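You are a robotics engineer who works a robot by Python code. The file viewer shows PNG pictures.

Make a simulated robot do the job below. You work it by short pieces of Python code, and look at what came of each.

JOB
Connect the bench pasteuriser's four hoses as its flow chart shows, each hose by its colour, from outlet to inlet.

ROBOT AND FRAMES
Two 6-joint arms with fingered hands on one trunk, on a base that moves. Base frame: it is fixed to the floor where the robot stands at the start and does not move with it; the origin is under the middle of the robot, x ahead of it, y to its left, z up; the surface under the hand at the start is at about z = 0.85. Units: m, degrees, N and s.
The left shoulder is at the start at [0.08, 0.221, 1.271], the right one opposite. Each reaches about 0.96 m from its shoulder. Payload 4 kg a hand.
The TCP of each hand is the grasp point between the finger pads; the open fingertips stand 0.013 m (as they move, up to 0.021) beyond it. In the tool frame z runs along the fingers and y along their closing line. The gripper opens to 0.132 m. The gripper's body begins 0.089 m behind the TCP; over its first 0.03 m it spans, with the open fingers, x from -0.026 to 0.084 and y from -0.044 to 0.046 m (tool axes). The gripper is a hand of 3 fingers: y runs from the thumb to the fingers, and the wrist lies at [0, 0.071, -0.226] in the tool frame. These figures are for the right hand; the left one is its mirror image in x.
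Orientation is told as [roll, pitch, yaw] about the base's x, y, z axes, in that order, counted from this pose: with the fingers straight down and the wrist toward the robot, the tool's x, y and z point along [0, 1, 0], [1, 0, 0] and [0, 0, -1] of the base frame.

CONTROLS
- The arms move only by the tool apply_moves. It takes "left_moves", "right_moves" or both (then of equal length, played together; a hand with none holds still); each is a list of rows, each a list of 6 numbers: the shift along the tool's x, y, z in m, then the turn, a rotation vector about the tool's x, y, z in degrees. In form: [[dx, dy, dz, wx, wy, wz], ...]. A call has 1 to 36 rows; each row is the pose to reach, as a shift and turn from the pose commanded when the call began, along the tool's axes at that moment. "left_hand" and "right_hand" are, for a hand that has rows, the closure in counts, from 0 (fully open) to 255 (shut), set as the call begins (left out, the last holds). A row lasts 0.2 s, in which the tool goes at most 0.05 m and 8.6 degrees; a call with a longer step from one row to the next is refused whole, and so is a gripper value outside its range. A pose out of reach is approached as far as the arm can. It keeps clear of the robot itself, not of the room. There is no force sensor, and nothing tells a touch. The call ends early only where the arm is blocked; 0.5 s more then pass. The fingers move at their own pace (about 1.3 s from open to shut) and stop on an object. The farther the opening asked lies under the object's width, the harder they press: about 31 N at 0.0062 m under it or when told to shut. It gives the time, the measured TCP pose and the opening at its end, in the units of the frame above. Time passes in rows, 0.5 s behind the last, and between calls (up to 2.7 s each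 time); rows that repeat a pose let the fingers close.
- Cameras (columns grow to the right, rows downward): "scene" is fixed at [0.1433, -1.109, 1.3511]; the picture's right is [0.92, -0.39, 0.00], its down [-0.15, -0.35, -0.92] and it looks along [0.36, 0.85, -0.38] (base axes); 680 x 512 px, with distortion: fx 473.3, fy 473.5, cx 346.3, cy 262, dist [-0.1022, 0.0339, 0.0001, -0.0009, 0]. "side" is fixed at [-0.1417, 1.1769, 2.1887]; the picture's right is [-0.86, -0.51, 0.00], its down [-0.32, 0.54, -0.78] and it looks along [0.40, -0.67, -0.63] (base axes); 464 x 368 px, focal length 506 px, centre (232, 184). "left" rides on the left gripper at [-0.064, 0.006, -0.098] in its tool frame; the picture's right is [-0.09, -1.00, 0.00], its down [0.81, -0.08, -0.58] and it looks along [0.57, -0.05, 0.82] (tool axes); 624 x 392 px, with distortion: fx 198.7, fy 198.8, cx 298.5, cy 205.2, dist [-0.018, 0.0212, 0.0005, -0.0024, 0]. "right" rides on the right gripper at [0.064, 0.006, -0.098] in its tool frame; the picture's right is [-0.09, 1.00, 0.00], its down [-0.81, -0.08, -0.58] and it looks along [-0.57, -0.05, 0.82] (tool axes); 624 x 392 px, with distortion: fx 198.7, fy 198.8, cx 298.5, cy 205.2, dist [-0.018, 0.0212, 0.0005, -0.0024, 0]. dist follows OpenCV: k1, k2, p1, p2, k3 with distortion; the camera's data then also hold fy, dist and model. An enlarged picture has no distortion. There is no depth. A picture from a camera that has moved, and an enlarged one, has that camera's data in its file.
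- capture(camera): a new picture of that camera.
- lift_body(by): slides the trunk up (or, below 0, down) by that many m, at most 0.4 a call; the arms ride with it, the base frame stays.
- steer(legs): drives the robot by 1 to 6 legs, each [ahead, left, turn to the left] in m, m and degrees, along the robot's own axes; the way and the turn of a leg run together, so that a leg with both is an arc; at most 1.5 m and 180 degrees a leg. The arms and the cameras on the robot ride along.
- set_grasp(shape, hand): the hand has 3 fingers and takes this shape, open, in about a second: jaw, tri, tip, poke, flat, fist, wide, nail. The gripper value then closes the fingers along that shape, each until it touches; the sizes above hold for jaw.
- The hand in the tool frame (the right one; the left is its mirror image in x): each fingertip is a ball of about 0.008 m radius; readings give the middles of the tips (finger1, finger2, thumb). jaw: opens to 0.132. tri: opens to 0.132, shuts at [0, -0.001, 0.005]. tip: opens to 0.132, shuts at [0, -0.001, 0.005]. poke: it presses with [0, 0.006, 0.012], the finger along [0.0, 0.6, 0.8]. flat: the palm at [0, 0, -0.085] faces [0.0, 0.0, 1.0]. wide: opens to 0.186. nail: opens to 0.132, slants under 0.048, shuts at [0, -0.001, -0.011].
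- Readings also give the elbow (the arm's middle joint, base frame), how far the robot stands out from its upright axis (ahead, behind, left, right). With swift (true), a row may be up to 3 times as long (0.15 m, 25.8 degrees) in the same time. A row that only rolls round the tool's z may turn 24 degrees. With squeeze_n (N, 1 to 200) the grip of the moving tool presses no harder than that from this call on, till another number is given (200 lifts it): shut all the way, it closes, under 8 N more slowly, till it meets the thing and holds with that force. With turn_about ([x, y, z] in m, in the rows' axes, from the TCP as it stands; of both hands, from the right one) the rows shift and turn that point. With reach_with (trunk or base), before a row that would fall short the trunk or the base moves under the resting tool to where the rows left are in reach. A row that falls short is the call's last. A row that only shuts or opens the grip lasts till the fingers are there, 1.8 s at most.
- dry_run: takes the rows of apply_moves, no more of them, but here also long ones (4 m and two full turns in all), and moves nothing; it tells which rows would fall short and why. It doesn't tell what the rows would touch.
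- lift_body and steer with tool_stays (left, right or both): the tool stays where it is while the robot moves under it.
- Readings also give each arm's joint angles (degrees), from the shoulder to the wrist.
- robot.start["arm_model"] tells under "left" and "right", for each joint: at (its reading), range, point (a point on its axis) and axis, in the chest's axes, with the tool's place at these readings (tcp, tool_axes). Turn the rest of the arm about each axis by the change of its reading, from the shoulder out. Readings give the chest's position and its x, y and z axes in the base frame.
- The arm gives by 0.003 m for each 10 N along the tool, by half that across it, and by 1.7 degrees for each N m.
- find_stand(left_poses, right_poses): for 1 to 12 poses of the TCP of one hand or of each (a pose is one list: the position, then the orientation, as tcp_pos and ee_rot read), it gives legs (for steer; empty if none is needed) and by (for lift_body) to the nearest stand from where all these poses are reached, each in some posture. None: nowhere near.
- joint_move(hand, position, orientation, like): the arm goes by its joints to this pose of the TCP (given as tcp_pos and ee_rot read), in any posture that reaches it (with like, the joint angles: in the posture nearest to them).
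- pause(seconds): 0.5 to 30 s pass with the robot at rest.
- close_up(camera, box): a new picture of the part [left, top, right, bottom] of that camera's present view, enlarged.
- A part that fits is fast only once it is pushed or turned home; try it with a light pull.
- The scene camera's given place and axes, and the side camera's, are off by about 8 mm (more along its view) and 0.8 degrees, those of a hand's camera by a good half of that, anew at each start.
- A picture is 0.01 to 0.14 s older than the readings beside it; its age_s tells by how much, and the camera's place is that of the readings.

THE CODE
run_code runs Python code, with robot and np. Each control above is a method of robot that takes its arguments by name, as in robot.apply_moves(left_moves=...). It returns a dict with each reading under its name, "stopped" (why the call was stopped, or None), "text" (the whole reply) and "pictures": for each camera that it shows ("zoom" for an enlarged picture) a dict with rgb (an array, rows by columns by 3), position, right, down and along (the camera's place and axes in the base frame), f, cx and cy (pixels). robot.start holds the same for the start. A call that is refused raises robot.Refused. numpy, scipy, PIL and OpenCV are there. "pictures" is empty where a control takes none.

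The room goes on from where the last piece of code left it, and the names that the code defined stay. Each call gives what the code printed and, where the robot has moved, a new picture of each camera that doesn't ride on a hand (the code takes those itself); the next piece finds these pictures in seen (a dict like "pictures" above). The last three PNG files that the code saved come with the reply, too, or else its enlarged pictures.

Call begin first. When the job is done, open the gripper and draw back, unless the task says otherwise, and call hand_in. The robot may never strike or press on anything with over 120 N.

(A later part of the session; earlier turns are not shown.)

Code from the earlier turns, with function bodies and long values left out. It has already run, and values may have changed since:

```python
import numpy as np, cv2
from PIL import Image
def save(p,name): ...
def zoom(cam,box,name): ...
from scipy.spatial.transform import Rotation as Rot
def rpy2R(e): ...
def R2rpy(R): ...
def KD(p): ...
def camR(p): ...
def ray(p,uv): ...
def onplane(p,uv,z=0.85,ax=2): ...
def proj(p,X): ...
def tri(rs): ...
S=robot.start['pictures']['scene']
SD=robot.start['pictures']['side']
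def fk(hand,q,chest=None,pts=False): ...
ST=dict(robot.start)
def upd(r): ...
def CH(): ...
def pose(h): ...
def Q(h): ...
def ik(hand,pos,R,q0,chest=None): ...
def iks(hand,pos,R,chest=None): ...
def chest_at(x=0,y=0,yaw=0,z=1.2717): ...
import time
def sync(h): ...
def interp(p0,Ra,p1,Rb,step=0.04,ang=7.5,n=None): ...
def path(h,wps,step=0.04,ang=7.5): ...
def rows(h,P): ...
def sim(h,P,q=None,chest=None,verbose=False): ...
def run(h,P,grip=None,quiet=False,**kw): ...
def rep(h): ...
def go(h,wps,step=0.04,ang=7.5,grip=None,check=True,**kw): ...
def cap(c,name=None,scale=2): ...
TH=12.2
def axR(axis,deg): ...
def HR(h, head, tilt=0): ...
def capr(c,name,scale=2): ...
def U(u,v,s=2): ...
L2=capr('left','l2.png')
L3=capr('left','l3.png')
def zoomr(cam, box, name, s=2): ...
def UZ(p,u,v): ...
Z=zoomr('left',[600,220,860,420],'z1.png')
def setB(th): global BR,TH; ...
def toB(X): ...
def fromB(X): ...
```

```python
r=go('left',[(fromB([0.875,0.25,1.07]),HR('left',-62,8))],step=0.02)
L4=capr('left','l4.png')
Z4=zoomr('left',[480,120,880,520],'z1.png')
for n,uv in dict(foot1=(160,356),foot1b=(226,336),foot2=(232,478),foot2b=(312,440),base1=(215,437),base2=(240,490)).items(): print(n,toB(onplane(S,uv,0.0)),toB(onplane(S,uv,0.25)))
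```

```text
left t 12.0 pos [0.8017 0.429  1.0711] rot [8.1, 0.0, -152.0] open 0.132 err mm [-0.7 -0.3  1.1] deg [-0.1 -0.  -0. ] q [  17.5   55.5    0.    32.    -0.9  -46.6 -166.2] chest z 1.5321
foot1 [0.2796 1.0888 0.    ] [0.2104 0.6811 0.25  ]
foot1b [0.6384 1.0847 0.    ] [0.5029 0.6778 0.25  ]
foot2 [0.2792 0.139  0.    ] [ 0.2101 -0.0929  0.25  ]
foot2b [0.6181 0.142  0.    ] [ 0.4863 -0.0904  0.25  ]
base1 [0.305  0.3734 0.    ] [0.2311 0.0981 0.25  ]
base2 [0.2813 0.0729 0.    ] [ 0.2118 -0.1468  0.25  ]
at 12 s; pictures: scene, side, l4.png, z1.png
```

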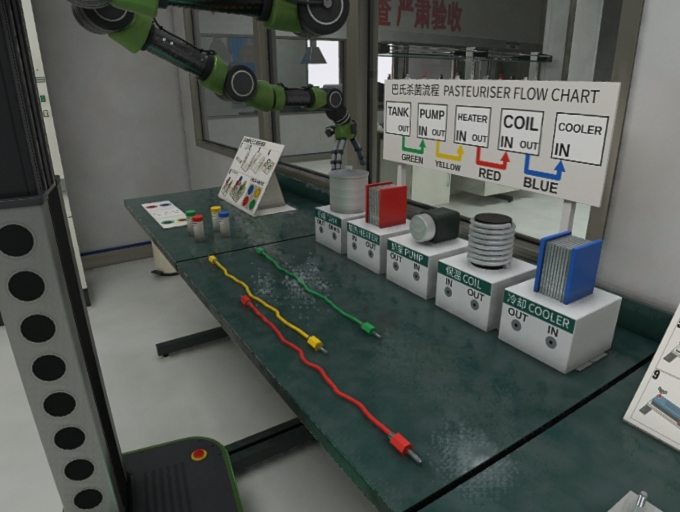

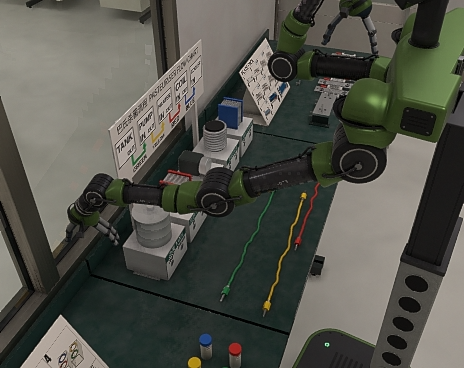

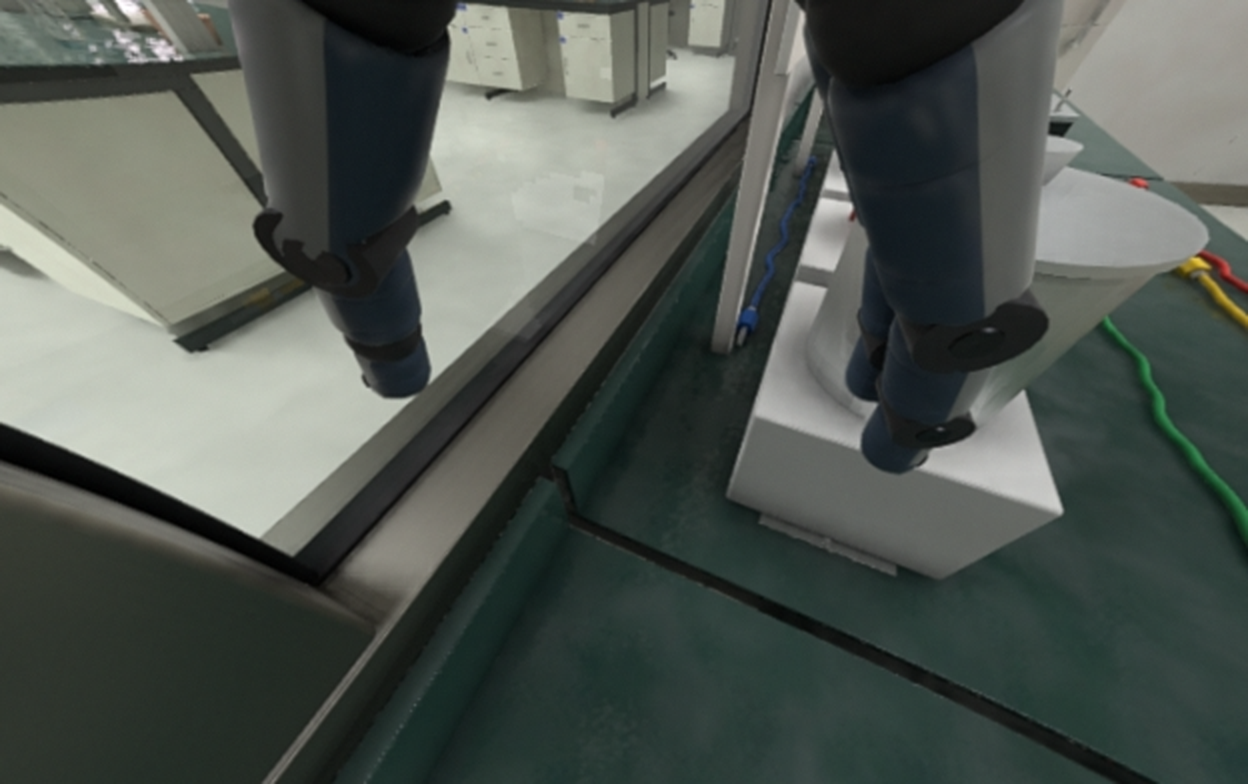

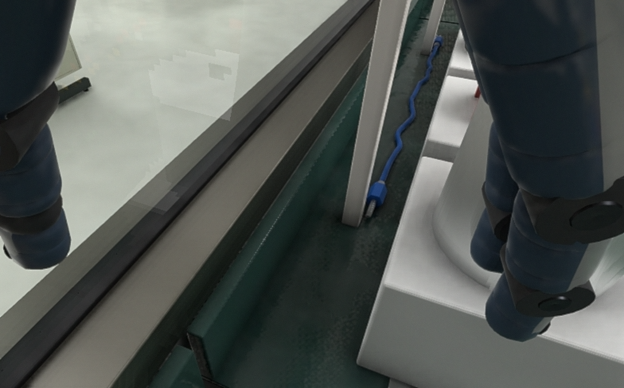

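```python
Z4=zoomr('left',[660,120,900,370],'z1.png')
print(Z4['rgb'].shape,Z4['f'])
def bluemask(p):
    im=p['rgb'].astype(int); return (im[...,2]>im[...,0]+35)&(im[...,2]>im[...,1]+18)
m=bluemask(Z4)
ys,xs=np.nonzero(m)
for y in range(ys.min(),ys.max(),8):
    k=ys==y
    if k.sum()>1: print(y,k.sum(),toB(onplane(Z4,(xs[k].mean(),y),0.846)))
```

```text
(388, 624, 3) 610.6
62 3 [ 0.8612 -0.0622  0.846 ]
70 26 [ 0.8687 -0.0696  0.846 ]
78 28 [ 0.8693 -0.0802  0.846 ]
86 26 [ 0.8699 -0.091   0.846 ]
94 17 [ 0.8709 -0.1019  0.846 ]
102 9 [ 0.8683 -0.1147  0.846 ]
110 8 [ 0.8678 -0.127   0.846 ]
118 7 [ 0.8679 -0.1393  0.846 ]
126 8 [ 0.8673 -0.1524  0.846 ]
134 8 [ 0.8663 -0.166   0.846 ]
142 8 [ 0.8643 -0.1805  0.846 ]
150 8 [ 0.8615 -0.1957  0.846 ]
158 9 [ 0.8616 -0.2102  0.846 ]
166 8 [ 0.8661 -0.2234  0.846 ]
174 8 [ 0.8686 -0.2379  0.846 ]
182 8 [ 0.8674 -0.2545  0.846 ]
190 8 [ 0.8625 -0.2732  0.846 ]
198 6 [ 0.8574 -0.2926  0.846 ]
206 6 [ 0.856  -0.3111  0.846 ]
214 7 [ 0.8599 -0.328   0.846 ]
222 7 [ 0.8636 -0.3457  0.846 ]
230 6 [ 0.8658 -0.3648  0.846 ]
238 7 [ 0.8639 -0.3864  0.846 ]
246 7 [ 0.8625 -0.4087  0.846 ]
254 7 [ 0.861  -0.4318  0.846 ]
262 6 [ 0.8533 -0.4585  0.846 ]
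270 5 [ 0.8521 -0.4835  0.846 ]
278 4 [ 0.8509 -0.5096  0.846 ]
286 5 [ 0.8556 -0.5344  0.846 ]
294 4 [ 0.8568 -0.5618  0.846 ]
302 5 [ 0.8531 -0.5927  0.846 ]
310 5 [ 0.8524 -0.6236  0.846 ]
326 10 [ 0.8516 -0.69    0.846 ]
at 12 s; pictures: z1.png
```

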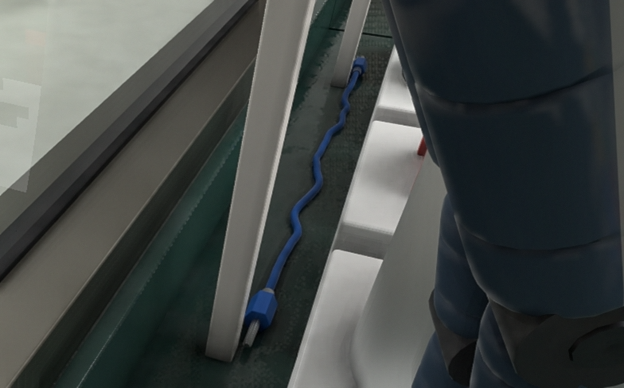

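```python
r=go('left',[([0.62,0.44,1.14],HR('left',-35,10)),(fromB([0.53,0.13,1.04]),HR('left',TH,8))],step=0.03)
L5=capr('left','l5.png')
```

```text
left t 15.8 pos [0.4892 0.2404 1.0405] rot [8.1, 0.3, -77.8] open 0.132 err mm [-1.4  1.3  0.5] deg [ 0.3 -0.  -0. ] q [  -8.5    4.6    0.   109.4  -45.2 -114.9  -85.9] chest z 1.5314
at 16 s; pictures: scene, side, l5.png
```

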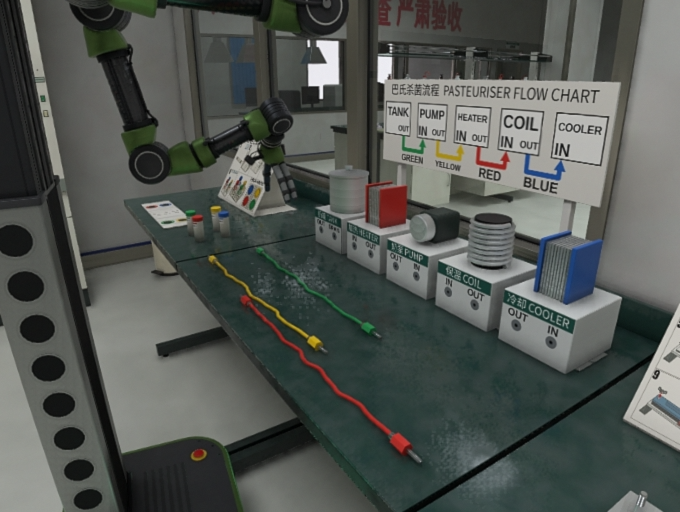

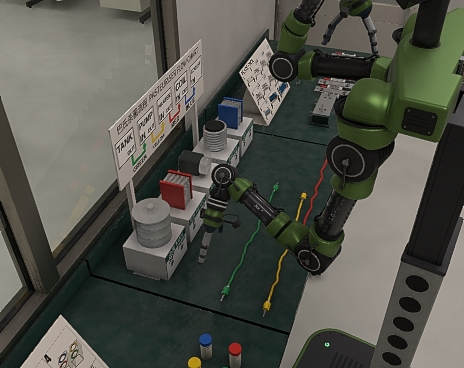

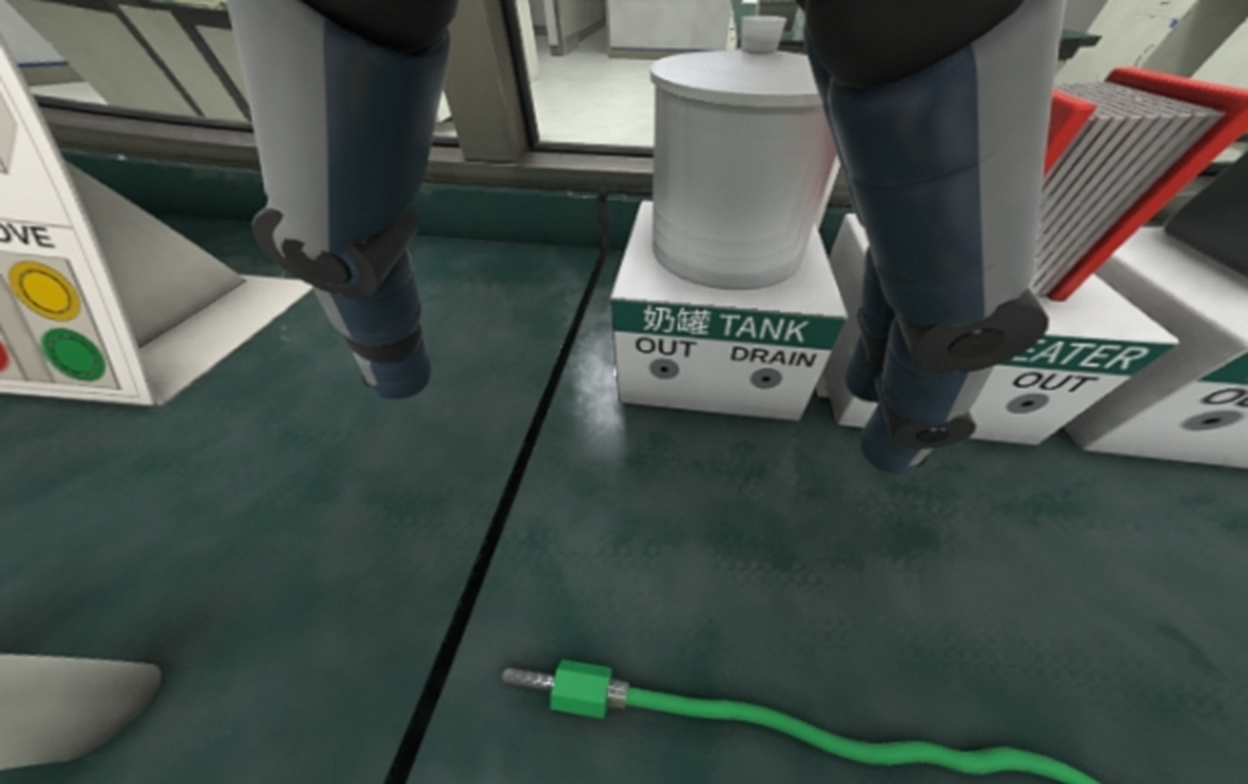

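```python
Z5=zoomr('left',[480,630,680,750],'z1.png')
Z6=zoomr('left',[610,300,850,440],'z2.png')
print(Z5['f'],Z6['f'])
```

```text
1220.1 1025.1
at 16 s; pictures: z1.png, z2.png
```

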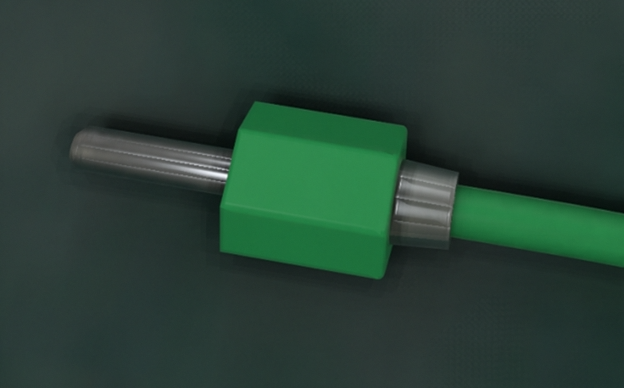

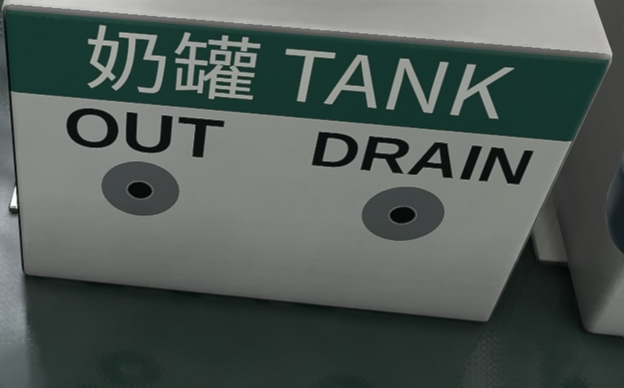

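```python
def onB(p,uv,val,ax=2):
    o,d=ray(p,uv); o=toB(o); d=toB(d); return o+d*(val-o[ax])/d[ax]
for n,uv,z in [('tip',(71,147),.85),('pinA',(230,147),.85),('pinB',(222,194),.85),('hexF_far',(255,101),.85),('hexF_near',(220,252),.85),('hexB_far',(407,127),.85),('hexB_near',(382,279),.85),('topF_far',(239,128),.86),('topF_near',(221,206),.86),('topB_far',(402,156),.86),('topB_near',(389,236),.86),('colA',(459,171),.85),('colB',(449,250),.85),('hoseA',(600,210),.846),('hoseB',(592,262),.846)]:
    print(n,onB(Z5,UZ(Z5,*uv),z))
for n,uv in [('OUT',(140,190)),('DRAIN',(403,214)),('ringL',(102,186)),('ringR',(179,192)),('holeL',(127,189)),('holeR',(153,191)),('BL',(25,272)),('BR',(489,320)),('TL',(6,6)),('TR',(611,56))]:
    print(n,onB(Z6,UZ(Z6,*uv),0.678,0))
```

```text
tip [0.474  0.2081 0.85  ]
pinA [0.4766 0.1794 0.85  ]
pinB [0.4699 0.1791 0.85  ]
hexF_far [0.4837 0.1765 0.85  ]
hexF_near [0.4621 0.1774 0.85  ]
hexB_far [0.4824 0.1478 0.85  ]
hexB_near [0.4612 0.1488 0.85  ]
topF_far [0.4785 0.1765 0.86  ]
topF_near [0.4677 0.1769 0.86  ]
topB_far [0.4772 0.1472 0.86  ]
topB_near [0.4664 0.1477 0.86  ]
colA [0.477  0.1375 0.85  ]
colB [0.466  0.1378 0.85  ]
hoseA [0.4741 0.1118 0.846 ]
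hoseB [0.4669 0.1128 0.846 ]
OUT [0.678  0.1323 0.893 ]
DRAIN [0.678  0.0494 0.8906]
ringL [0.678  0.1444 0.8936]
ringR [0.678  0.12   0.8933]
holeL [0.678  0.1365 0.893 ]
holeR [0.678  0.1282 0.893 ]
BL [0.678  0.1714 0.8473]
BR [0.678  0.0089 0.8402]
TL [0.678  0.1709 0.9611]
TR [0.678  0.0093 0.9569]
at 16 s; pictures: none, as the robot has not moved
```

```python
tp=np.array([0.5,-0.42,1.2]); tR=HR('right',0,30)
sol=iks('right',tp,tR); print([np.round(q) for q in sol])
qa=[q for q in sol if q[5]<0][0]
try:
    r=upd(robot.joint_move(hand='right',position=[float(v) for v in tp],orientation=[float(v) for v in R2rpy(tR)],like=[float(v) for v in qa]))
    print(r['text']); sync('right')
except robot.Refused as e: print('refused',e)
```

```text
[array([  23.,    6.,    0.,  133.,  -27.,  -96., -115.]), array([ 23.,   6.,   0., 133., 153.,  96.,  65.])]
t: 22.2
left_tcp_pos: [0.4893, 0.2401, 1.0408]
left_ee_rot: [8.0, 0.1, -77.8]
left_opening: 0.132
left_shape: jaw
left_fingertips: [[-0.012, 0.074, 0.0052], [0.0115, 0.0739, 0.0054], [-0.0003, -0.0751, 0.0042]]
left_joint angles: [-8.3, 4.8, 0.0, 109.2, -45.0, -114.9, -86.0]
left_elbow: [0.1483, 0.2117, 1.1627]
right_tcp_pos: [0.4987, -0.4198, 1.199]
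right_ee_rot: [-30.0, -0.1, 90.0]
right_opening: 0.1321
right_shape: jaw
right_fingertips: [[0.0122, 0.0737, 0.0048], [-0.0119, 0.0738, 0.0044], [0.0, -0.0754, 0.0027]]
right_joint angles: [22.8, 6.2, 0.0, 133.0, -26.5, -96.3, -115.0]
right_elbow: [0.1512, -0.2516, 1.162]
trunk travel left (down, up): [-0.784, 0.056]
robot x, y, heading: [-0.0012, 0.0015, -0.3]
stands out: [0.529, 0.29, 0.326, 0.506]
chest position: [0.0032, -0.001, 1.5312]
chest axes: [[1.0, 0.0, -0.0019], [0.0, 1.0, 0.0004], [0.0019, -0.0004, 1.0]]
at 22 s; pictures: scene, side
```

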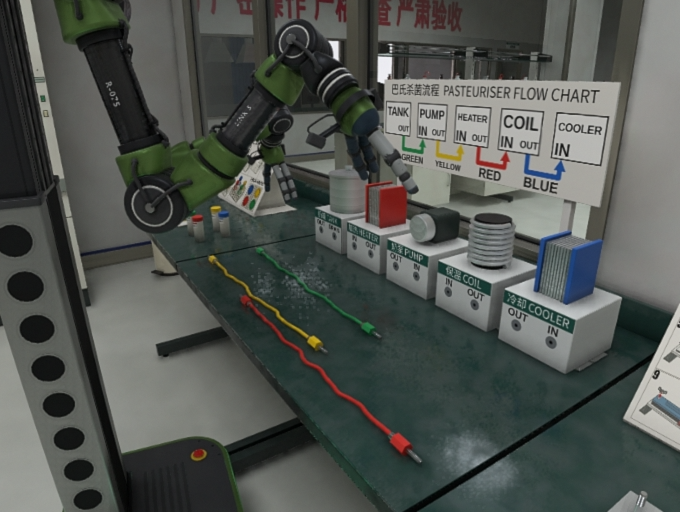

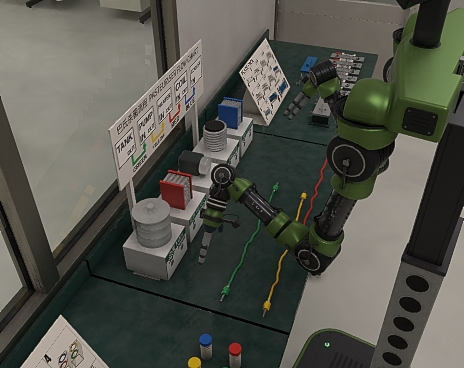

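```python
R1=capr('right','r1.png')
z=zoom('scene',[270,10,450,200],'z1.png')
z=zoom('side',[250,200,464,368],'z2.png')
print('right foot tip',toB(onplane(SD,(316,272),0.0)),toB(onplane(SD,(316,262),0.05)))
print('base',[toB(onplane(SD,uv,0.25)) for uv in [(297,365),(312,333),(330,331),(372,343)]])
```

```text
right foot tip [ 0.2603 -0.803   0.    ] [ 0.271  -0.8315  0.05  ]
base [array([ 0.2214, -0.0384,  0.25  ]), array([ 0.192, -0.215,  0.25 ]), array([ 0.1172, -0.2507,  0.25  ]), array([-0.069 , -0.2468,  0.25  ])]
at 22 s; pictures: r1.png, z1.png, z2.png
```

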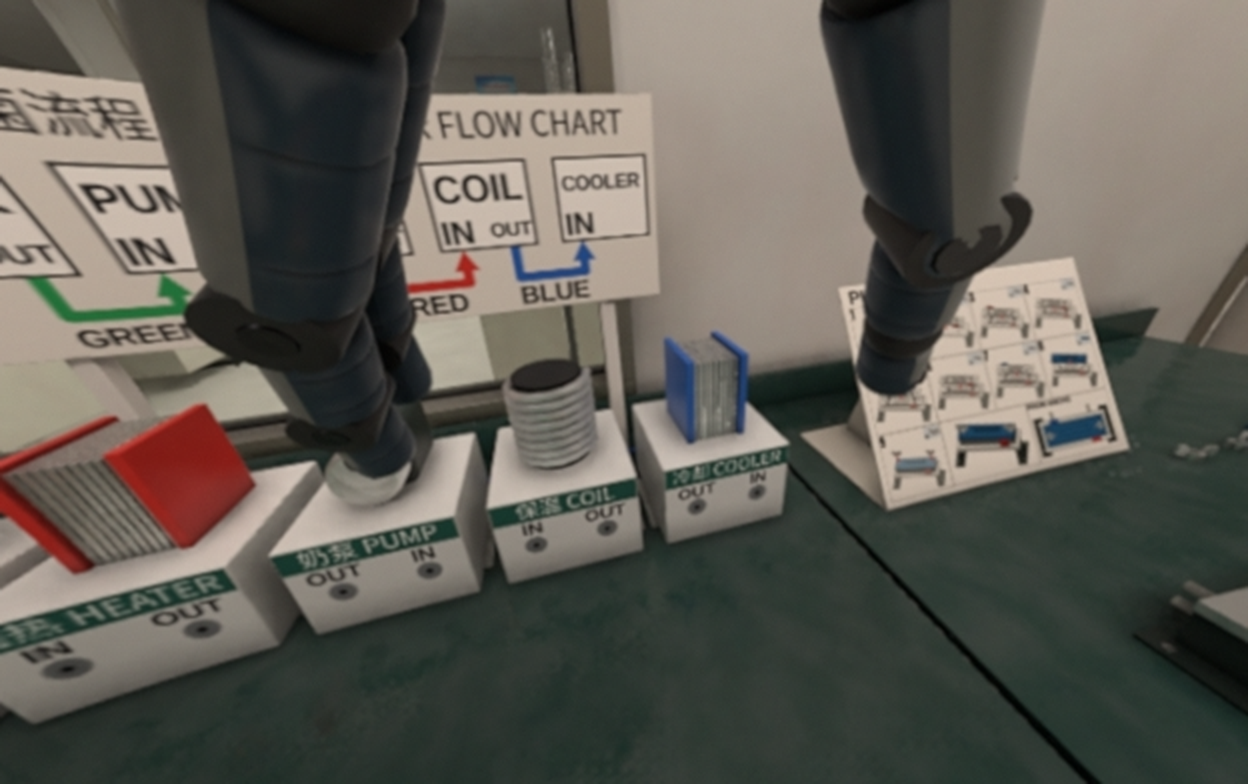

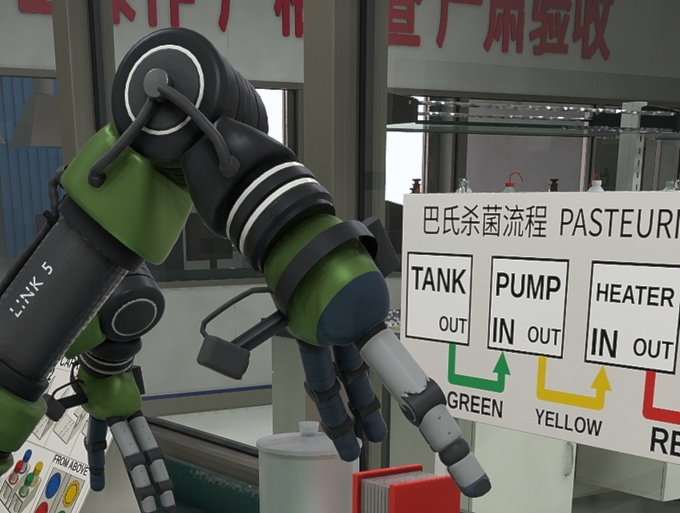

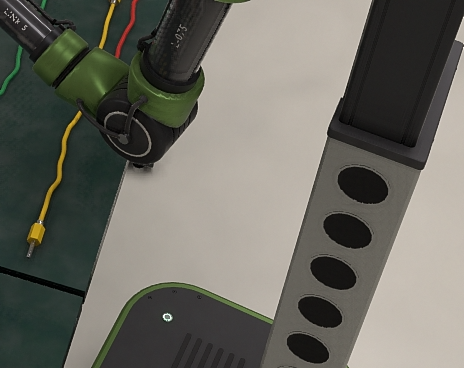

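```python
for n,uv in dict(easelFL=(889,508),easelBL=(803,435),easelFR=(1129,449),coolFL=(667,542),coolFR=(781,515),coilFL=(509,583),coilFR=(642,551),pumpFL=(319,632),pumpFR=(478,594),heatFR=(277,645),heatFL=(36,723),plate=(1135,635),seam=(1088,783)).items(): print(n,onB(R1,U(*uv),0.84))
for n,uv in dict(chartBR=(660,293),chartTR=(653,95),postTop=(609,303)).items(): print(n,onB(R1,U(*uv),0.873,0))
for n,uv in dict(coolIN=(757,492),coolOUT=(696,507),coilOUT=(607,527),coilIN=(536,544),pumpIN=(429,570),pumpOUT=(343,592),heatOUT=(202,629),heatIN=(67,669)).items(): print(n,onB(R1,U(*uv),0.678,0))
print('easel top',toB(tri([ray(R1,U(838,288)),ray(SD,(239,70))])[0]))
print('cooler top',toB(tri([ray(R1,U(746,354)),ray(S,(572,249))])[0]),toB(tri([ray(R1,U(719,333)),ray(S,(602,239))])[0]))
```

```text
easelFL [ 0.6058 -0.9033  0.84  ]
easelBL [ 0.7942 -0.9038  0.84  ]
easelFR [ 0.5903 -1.3388  0.84  ]
coolFL [ 0.6516 -0.5977  0.84  ]
coolFR [ 0.6434 -0.7595  0.84  ]
coilFL [ 0.6562 -0.4018  0.84  ]
coilFR [ 0.6487 -0.5634  0.84  ]
pumpFL [ 0.6637 -0.2071  0.84  ]
pumpFR [ 0.6531 -0.3674  0.84  ]
heatFR [ 0.6636 -0.1713  0.84  ]
heatFL [ 0.6677 -0.0137  0.84  ]
plate [ 0.4104 -0.9824  0.84  ]
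seam [ 0.3559 -0.8168  0.84  ]
chartBR [ 0.873  -0.6716  1.1059]
chartTR [ 0.873  -0.6716  1.3594]
postTop [ 0.873  -0.5913  1.1004]
coolIN [ 0.678  -0.7419  0.8567]
coolOUT [ 0.678  -0.6491  0.8589]
coilOUT [ 0.678  -0.5267  0.8647]
coilIN [ 0.678  -0.4384  0.8671]
pumpIN [ 0.678  -0.3188  0.8701]
pumpOUT [ 0.678  -0.2339  0.8716]
heatOUT [ 0.678  -0.1191  0.8758]
heatIN [ 0.678  -0.0367  0.878 ]
easel top [ 0.7656 -0.9091  1.1144]
cooler top [ 0.6795 -0.7132  1.0651] [ 0.7684 -0.7212  1.065 ]
at 22 s; pictures: none, as the robot has not moved
```

```python
setB(10.2)
r=upd(robot.steer(legs=[[0,0,10.5],[0.0,-0.30,0]])); print(r['text']); sync('left'); sync('right')
```

```text
t: 25.2
left_tcp_pos: [0.4907, 0.0383, 1.0398]
left_ee_rot: [8.0, 0.1, -67.1]
left_opening: 0.132
left_shape: jaw
left_fingertips: [[-0.012, 0.074, 0.0052], [0.0115, 0.0739, 0.0054], [-0.0003, -0.0751, 0.0042]]
left_joint angles: [-8.2, 4.7, 0.0, 109.2, -44.9, -114.9, -86.0]
left_elbow: [0.1616, -0.0567, 1.1618]
right_tcp_pos: [0.624, -0.6064, 1.2001]
right_ee_rot: [-29.9, 0.0, 100.8]
right_opening: 0.1321
right_shape: jaw
right_fingertips: [[0.0122, 0.0737, 0.0048], [-0.0119, 0.0738, 0.0044], [0.0, -0.0754, 0.0027]]
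right_joint angles: [22.7, 6.2, 0.0, 133.0, -26.5, -96.3, -115.0]
right_elbow: [0.2501, -0.5106, 1.1647]
trunk travel left (down, up): [-0.784, 0.056]
robot x, y, heading: [0.0538, -0.2918, 10.9]
stands out: [0.529, 0.29, 0.329, 0.503]
chest position: [0.0581, -0.2876, 1.5316]
chest axes: [[0.9827, 0.1853, -0.0019], [-0.1853, 0.9827, -0.002], [0.0015, 0.0024, 1.0]]
at 25 s; pictures: scene, side
```

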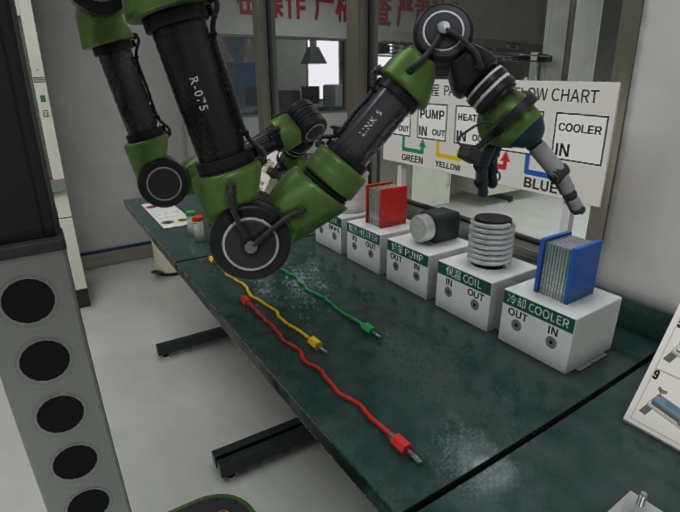

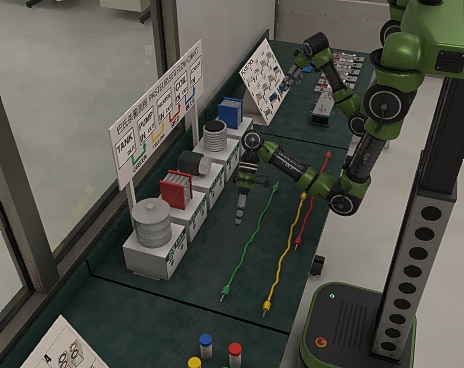

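```python
L6=capr('left','l.png'); R2=capr('right','r.png')
for n,uv in dict(coolFL=(667,542),coolFR=(781,515),coilFL=(509,583),coilFR=(642,551),pumpFL=(319,632),pumpFR=(478,594),heatFR=(277,645),heatFL=(36,723)).items(): print(n,onB(R1,U(*uv),0.84))
print(onB(Z6,UZ(Z6,25,272),0.84),onB(Z6,UZ(Z6,489,320),0.84))
for n,uv in dict(coolIN=(757,492),coolOUT=(696,507),coilOUT=(607,527),coilIN=(536,544),pumpIN=(429,570),pumpOUT=(343,592),heatOUT=(202,629),heatIN=(67,669)).items(): print(n,onB(R1,U(*uv),0.67,0))
print(onB(Z6,UZ(Z6,140,190),0.67,0),onB(Z6,UZ(Z6,403,214),0.67,0))
print(toB(pose('left')[0]),toB(pose('right')[0]))
```

```text
coolFL [ 0.6721 -0.5746  0.84  ]
coolFR [ 0.6695 -0.7366  0.84  ]
coilFL [ 0.6698 -0.3786  0.84  ]
coilFR [ 0.668  -0.5404  0.84  ]
pumpFL [ 0.6706 -0.1839  0.84  ]
pumpFR [ 0.6655 -0.3444  0.84  ]
heatFR [ 0.6691 -0.148   0.84  ]
heatFL [0.6678 0.0096 0.84  ]
[0.6774 0.1964 0.84  ] [0.6774 0.0325 0.84  ]
coolIN [ 0.67   -0.6971  0.891 ]
coolOUT [ 0.67   -0.6134  0.89  ]
coilOUT [ 0.67   -0.501   0.8913]
coilIN [ 0.67   -0.4183  0.8906]
pumpIN [ 0.67   -0.3042  0.8893]
pumpOUT [ 0.67   -0.2215  0.8878]
heatOUT [ 0.67   -0.1076  0.8879]
heatIN [ 0.67   -0.0244  0.8872]
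[0.67   0.1557 0.8961] [0.67   0.0747 0.8967]
[ 0.4897 -0.0492  1.0398] [ 0.5068 -0.7073  1.2001]
at 25 s; pictures: l.png, r.png
```

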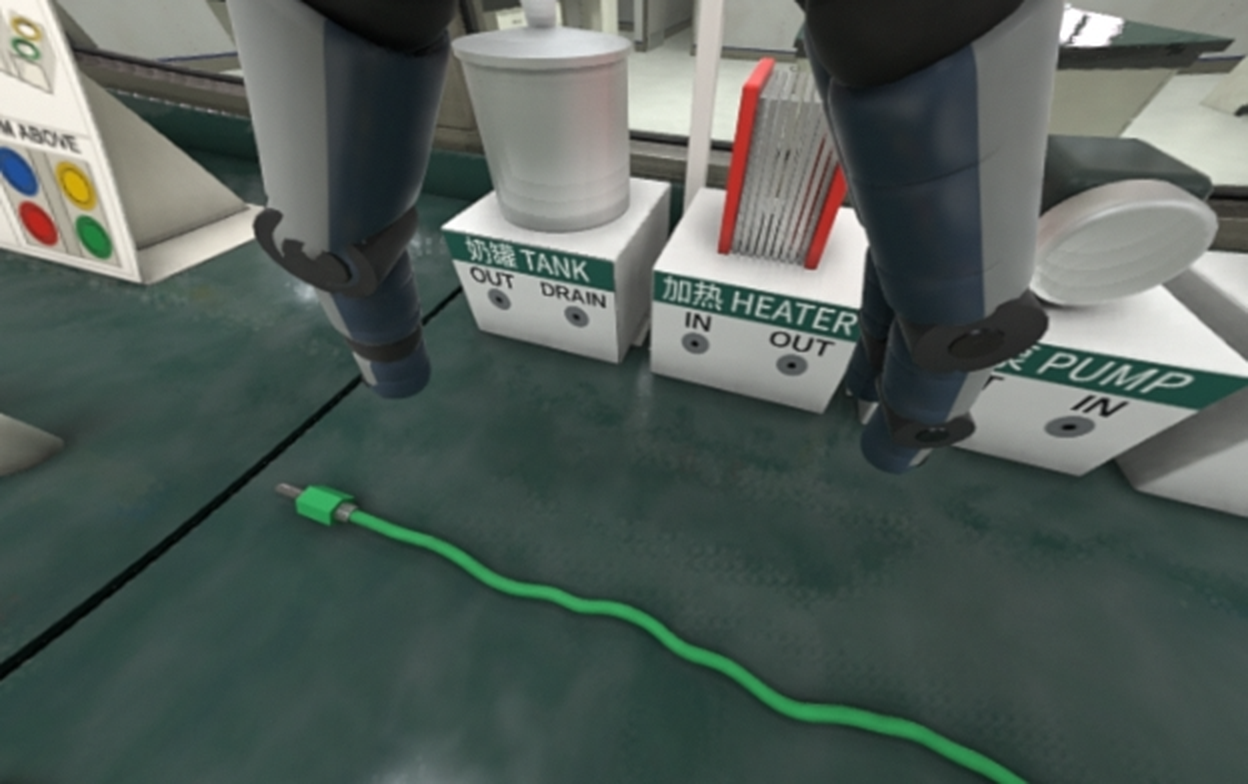

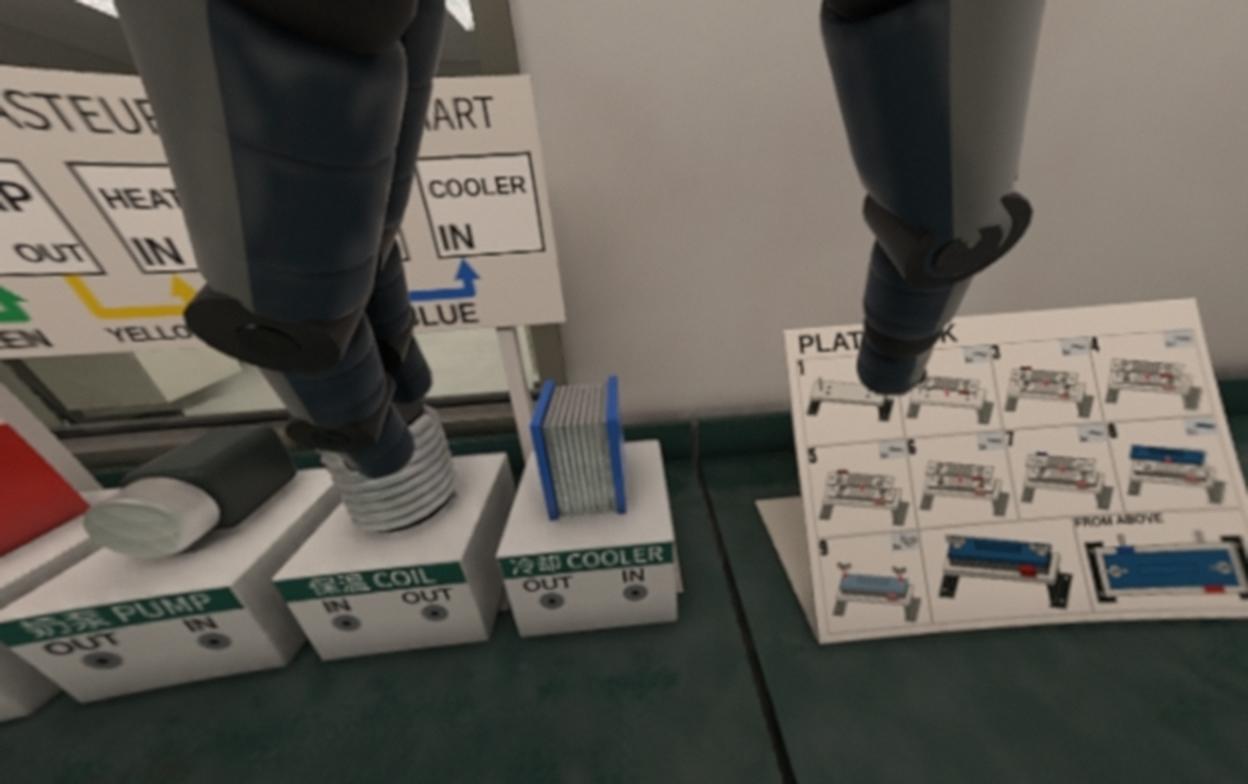

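```python
PORT={k:fromB(v) for k,v in dict(tankOUT=(0.672,0.156,0.892),tankDRAIN=(0.672,0.074,0.892),heatIN=(0.672,-0.032,0.892),heatOUT=(0.672,-0.114,0.892),pumpOUT=(0.672,-0.224,0.892),pumpIN=(0.672,-0.305,0.892),coilIN=(0.672,-0.419,0.892),coilOUT=(0.672,-0.501,0.892),coolOUT=(0.672,-0.613,0.892),coolIN=(0.672,-0.696,0.892)).items()}
CAL={'left':np.zeros(6),'right':np.zeros(6)}
def corr(p,cam,d=None):
    d=CAL[cam] if d is None else d
    R=camR(p); q=dict(p); q['position']=np.array(p['position'])+R@d[:3]
    R2_=R@Rot.from_rotvec(d[3:]).as_matrix()
    q['right'],q['down'],q['along']=R2_.T; return q
def rectify(p,C,ex,ey,half=0.022,res=0.0002):
    n=int(half/res); g=np.arange(-n,n+1)*res
    X=C+g[None,:,None]*ex+g[:,None,None]*ey
    uv=proj(p,X.reshape(-1,3)).reshape(2*n+1,2*n+1,2).astype(np.float32)
    return cv2.remap(p['rgb'],uv[...,0],uv[...,1],cv2.INTER_LINEAR),n
def ringT(res=0.0002,Rr=0.012,Rh=0.004,half=0.0135):
    n=int(half/res); g=np.arange(-n,n+1)*res; r=np.hypot(g[None],g[:,None])
    s=lambda x:np.clip(x/res+0.5,0,1)
    return (0.08+0.37*s(r-Rh)+0.55*s(r-Rr)).astype(np.float32),n
def zoomat(cam,full,X,size=0.03,minpx=60):
    c=corr(full,cam); uv=proj(c,X)[0]; depth=(X-c['position'])@c['along']
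    if depth<0.03: return None
    w=max(minpx/2,size*c['f']/depth*1.25)
    if not(8<uv[0]<616 and 8<uv[1]<384): return None
    box=[int(max(0,uv[0]-w)),int(max(0,uv[1]-w*0.8)),int(min(624,uv[0]+w)),int(min(392,uv[1]+w*0.8))]
    return robot.close_up(camera=cam,box=box)['pictures']['zoom']
def findport(cam,full,name,half=0.032):
    z=zoomat(cam,full,PORT[name],half)
    if z is None: return None
    c=corr(z,cam); ex=-BR[:,1]; ey=-BR[:,2]; res=0.0002
    im,n=rectify(c,PORT[name],ex,ey,half,res)
    g=cv2.cvtColor(im,cv2.COLOR_RGB2GRAY).astype(np.float32)
    T,m=ringT(res); M=cv2.matchTemplate(g,T,cv2.TM_CCOEFF_NORMED)
    _,sc,_,(x,y)=cv2.minMaxLoc(M)
    if not(0<x<M.shape[1]-1 and 0<y<M.shape[0]-1): return None
    sx=0.5*(M[y,x-1]-M[y,x+1])/(M[y,x-1]-2*M[y,x]+M[y,x+1]); sy=0.5*(M[y-1,x]-M[y+1,x])/(M[y-1,x]-2*M[y,x]+M[y+1,x])
    X=PORT[name]+ex*(x+sx+m-n)*res+ey*(y+sy+m-n)*res
    uv=proj(c,X)[0]
    zz={k:v for k,v in z.items() if k!='rgb'}
    cv2.circle(im,(x+m,y+m),60,(255,0,0),1); cv2.circle(im,(x+m,y+m),20,(255,0,0),1)
    return dict(cam=cam,name=name,p=zz,uv=uv,score=sc,X=X,im=im)
OBS=[]; NV=[0]
def look(cam,thr=0.9,show=None,names=None):
    full=cap(cam); ims=[]; NV[0]+=1; out=[]
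    for nme in (names or PORT):
        o=findport(cam,full,nme)
        if o is None: continue
        ims.append(o.pop('im'))
        if o['score']>thr:
            o['view']=NV[0]; o['base']=tuple(ST['robot x, y, heading']); OBS.append(o); out.append(o)
        print('  ',nme,round(o['score'],3),np.round((toB(o['X'])-toB(PORT[nme]))*1000,1),end=';')
    print()
    if show and ims: Image.fromarray(np.hstack(ims)).save(show)
    return out
t0=time.time()
look('left',show='a.png'); look('right',show='b.png'); print(time.time()-t0)
```

```text
tankOUT 0.935 [0.  7.4 1.7];   tankDRAIN 0.939 [0.  6.9 1.7];   heatIN 0.942 [ 0.  -0.3  1.8];   heatOUT 0.945 [-0.  -0.3  1.8];   pumpOUT 0.38 [ 0.  12.9 -5.6];   pumpIN 0.951 [ 0.  -3.1  1.8];
   pumpOUT 0.897 [  0.   17.5 -12. ];   pumpIN 0.898 [  0.   14.  -11.1];   coilIN 0.903 [ 0.  12.2 -9.8];   coilOUT 0.908 [ 0.  10.1 -9. ];   coolOUT 0.911 [ 0.   6.6 -7.6];   coolIN 0.914 [ 0.   5.9 -6.7];
23.421924114227295
at 25 s; pictures: a.png, b.png
```

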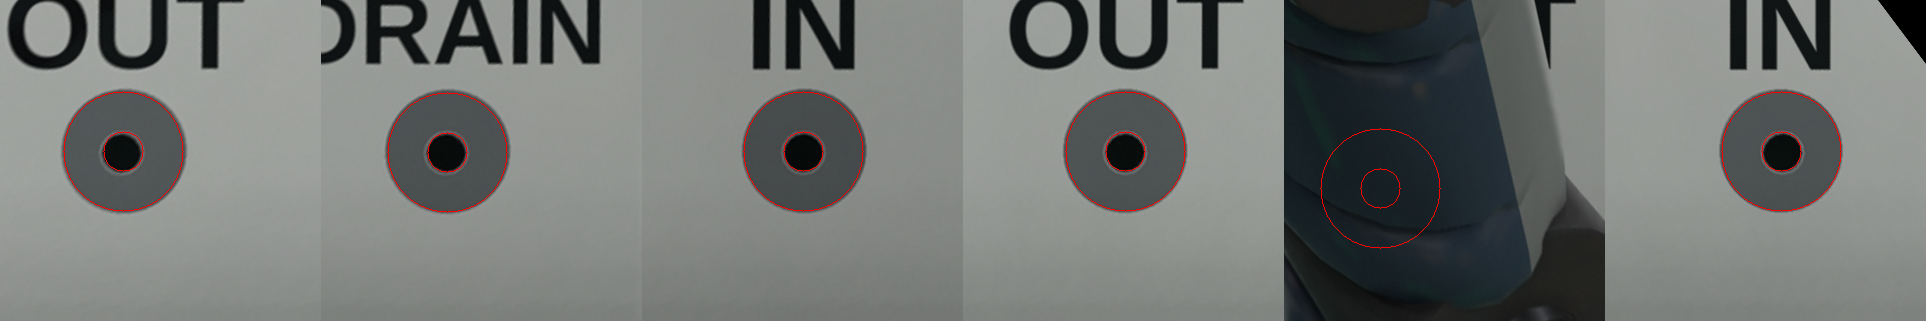

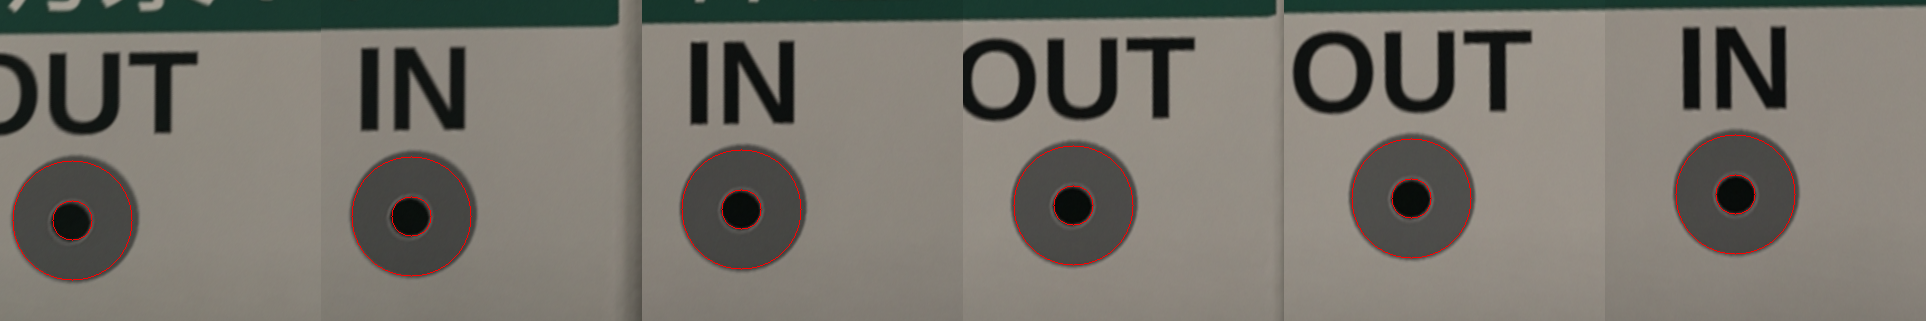

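```python
def ringT(res=0.0002,Rr=0.0125,Rh=0.0038,half=0.0138):
    n=int(half/res); g=np.arange(-n,n+1)*res; r=np.hypot(g[None],g[:,None])
    s=lambda x:np.clip(x/res+0.5,0,1)
    return (0.08+0.42*s(r-Rh)+0.5*s(r-Rr)).astype(np.float32),n
def HB(h,hd,tilt=0,roll=0):
    R=HR(h,TH+hd,tilt)
    if roll: R=axR(axR([0,0,1],TH+hd)@[1,0,0],roll)@R
    return R
def reachB(h,p,R,q0=None): 
    q,e=ik(h,fromB(p),R,Q(h) if q0 is None else q0); return np.round(q),round(e,4)
OBS.clear()
look('left'); look('right')
for p,hd,tl,ro in [((0.58,0.10,0.93),0,15,0),((0.56,0.14,0.95),-40,15,0),((0.56,-0.05,0.95),25,40,0),((0.58,-0.12,0.93),0,25,20),((0.56,-0.22,0.96),-35,20,0)]:
    r=go('left',[(fromB(p),HB('left',hd,tl,ro))])
    if r: look('left')
```

```text
tankOUT 0.977 [0.  7.4 1.8];   tankDRAIN 0.979 [-0.   6.8  1.7];   heatIN 0.978 [ 0.  -0.3  1.8];   heatOUT 0.976 [ 0.  -0.3  1.8];   pumpOUT 0.374 [ 0.  12.9 -5.2];   pumpIN 0.967 [ 0.  -3.2  1.8];
   pumpOUT 0.961 [  0.   17.2 -11.8];   pumpIN 0.962 [  0.   13.8 -10.9];   coilIN 0.974 [-0.  12.  -9.6];   coilOUT 0.977 [ 0.   9.9 -8.8];   coolOUT 0.98 [ 0.   6.6 -7.4];   coolIN 0.981 [ 0.   5.9 -6.6];
left t 27.0 pos [0.5531 0.1984 0.9298] rot [14.7, -0.2, -79.9] open 0.132 err mm [-0.  -2.7 -0.2] deg [-0.2  0.3 -0.1] q [ 12.7  10.8   0.   82.2 -37.3 -72.6 -92.8] chest z 1.5303
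   tankOUT 0.976 [ 0.  -0.2  5.7];   tankDRAIN 0.975 [-0.  -0.3  5.4];   heatOUT 0.962 [ 0.  -6.5  4.7];
left t 28.8 pos [0.5278 0.2344 0.9506] rot [14.6, 0.1, -119.6] open 0.132 err mm [ 1.4 -2.6  0.6] deg [0.3 0.3 0.2] q [  26.1    8.2    0.    88.9   -5.5  -55.1 -149.6] chest z 1.5303
   tankOUT 0.957 [ 0.  -2.2  7. ];   tankDRAIN 0.949 [ 0.  -0.9  7.1];   heatIN 0.938 [ 0.  -5.3  7. ];   heatOUT 0.931 [-0. -3.  7.];   pumpOUT 0.371 [ -0.  -17.6  14.1];   coilIN 0.348 [  0.  -14.8  18. ];   coilOUT 0.268 [-0.  -9.7 16. ];   coolOUT 0.868 [ 0.  16.7  7.1];
left t 32.0 pos [0.562  0.0479 0.9498] rot [39.9, 0.0, -54.9] open 0.132 err mm [ 2.  -2.1 -0.2] deg [-0.1  0.1 -0.1] q [-15.5   1.6   0.   89.2 -54.  -92.6 -36.5] chest z 1.5318
   tankOUT 0.975 [ 0.  10.4  4.5];   tankDRAIN 0.982 [0.  8.5 4.7];   heatIN 0.986 [ 0.  -0.3  5.2];   heatOUT 0.557 [-0.  -1.3  5.6];   pumpOUT 0.946 [-0.  -4.8  5.9];
left t 33.4 pos [ 0.5938 -0.016   0.9297] rot [24.8, 20.2, -79.6] open 0.132 err mm [ 1.7 -0.6 -0.3] deg [0.2 0.2 0.3] q [-24.8  10.7   0.   73.7 -64.3 -90.8 -57.4] chest z 1.5315
   tankOUT 0.969 [ 0.  11.1  7.5];   tankDRAIN 0.978 [-0.   9.4  7.5];   heatIN 0.981 [-0.   1.   7.6];   heatOUT 0.979 [0.  0.3 7.6];   pumpOUT 0.411 [ 0.  7. -3.];   pumpIN 0.965 [ 0.  -3.6  7.5];
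left t 35.4 pos [ 0.5936 -0.1175  0.9608] rot [20.0, -0.1, -114.7] open 0.132 err mm [ 3.5 -0.1  0.8] deg [-0.1  0.   0.1] q [-23.4   4.1   0.   94.6 -36.6 -73.9 -92.1] chest z 1.5311
   heatIN 0.956 [ 0.  -1.5  7.6];   heatOUT 0.957 [ 0.  -0.9  7.5];   pumpOUT 0.954 [ 0.  -2.4  7.3];   pumpIN 0.951 [ 0.  -2.2  7.2];   coilIN 0.946 [0.  1.2 7.2];   coilOUT 0.428 [0.  2.7 7.4];   coolOUT 0.335 [ 0.  11.1 -4.8];   coolIN 0.373 [ -0.  -10.9 -12.7];
at 35 s; pictures: scene, side, 113_zoom.png, 114_zoom.png, 115_zoom.png
```

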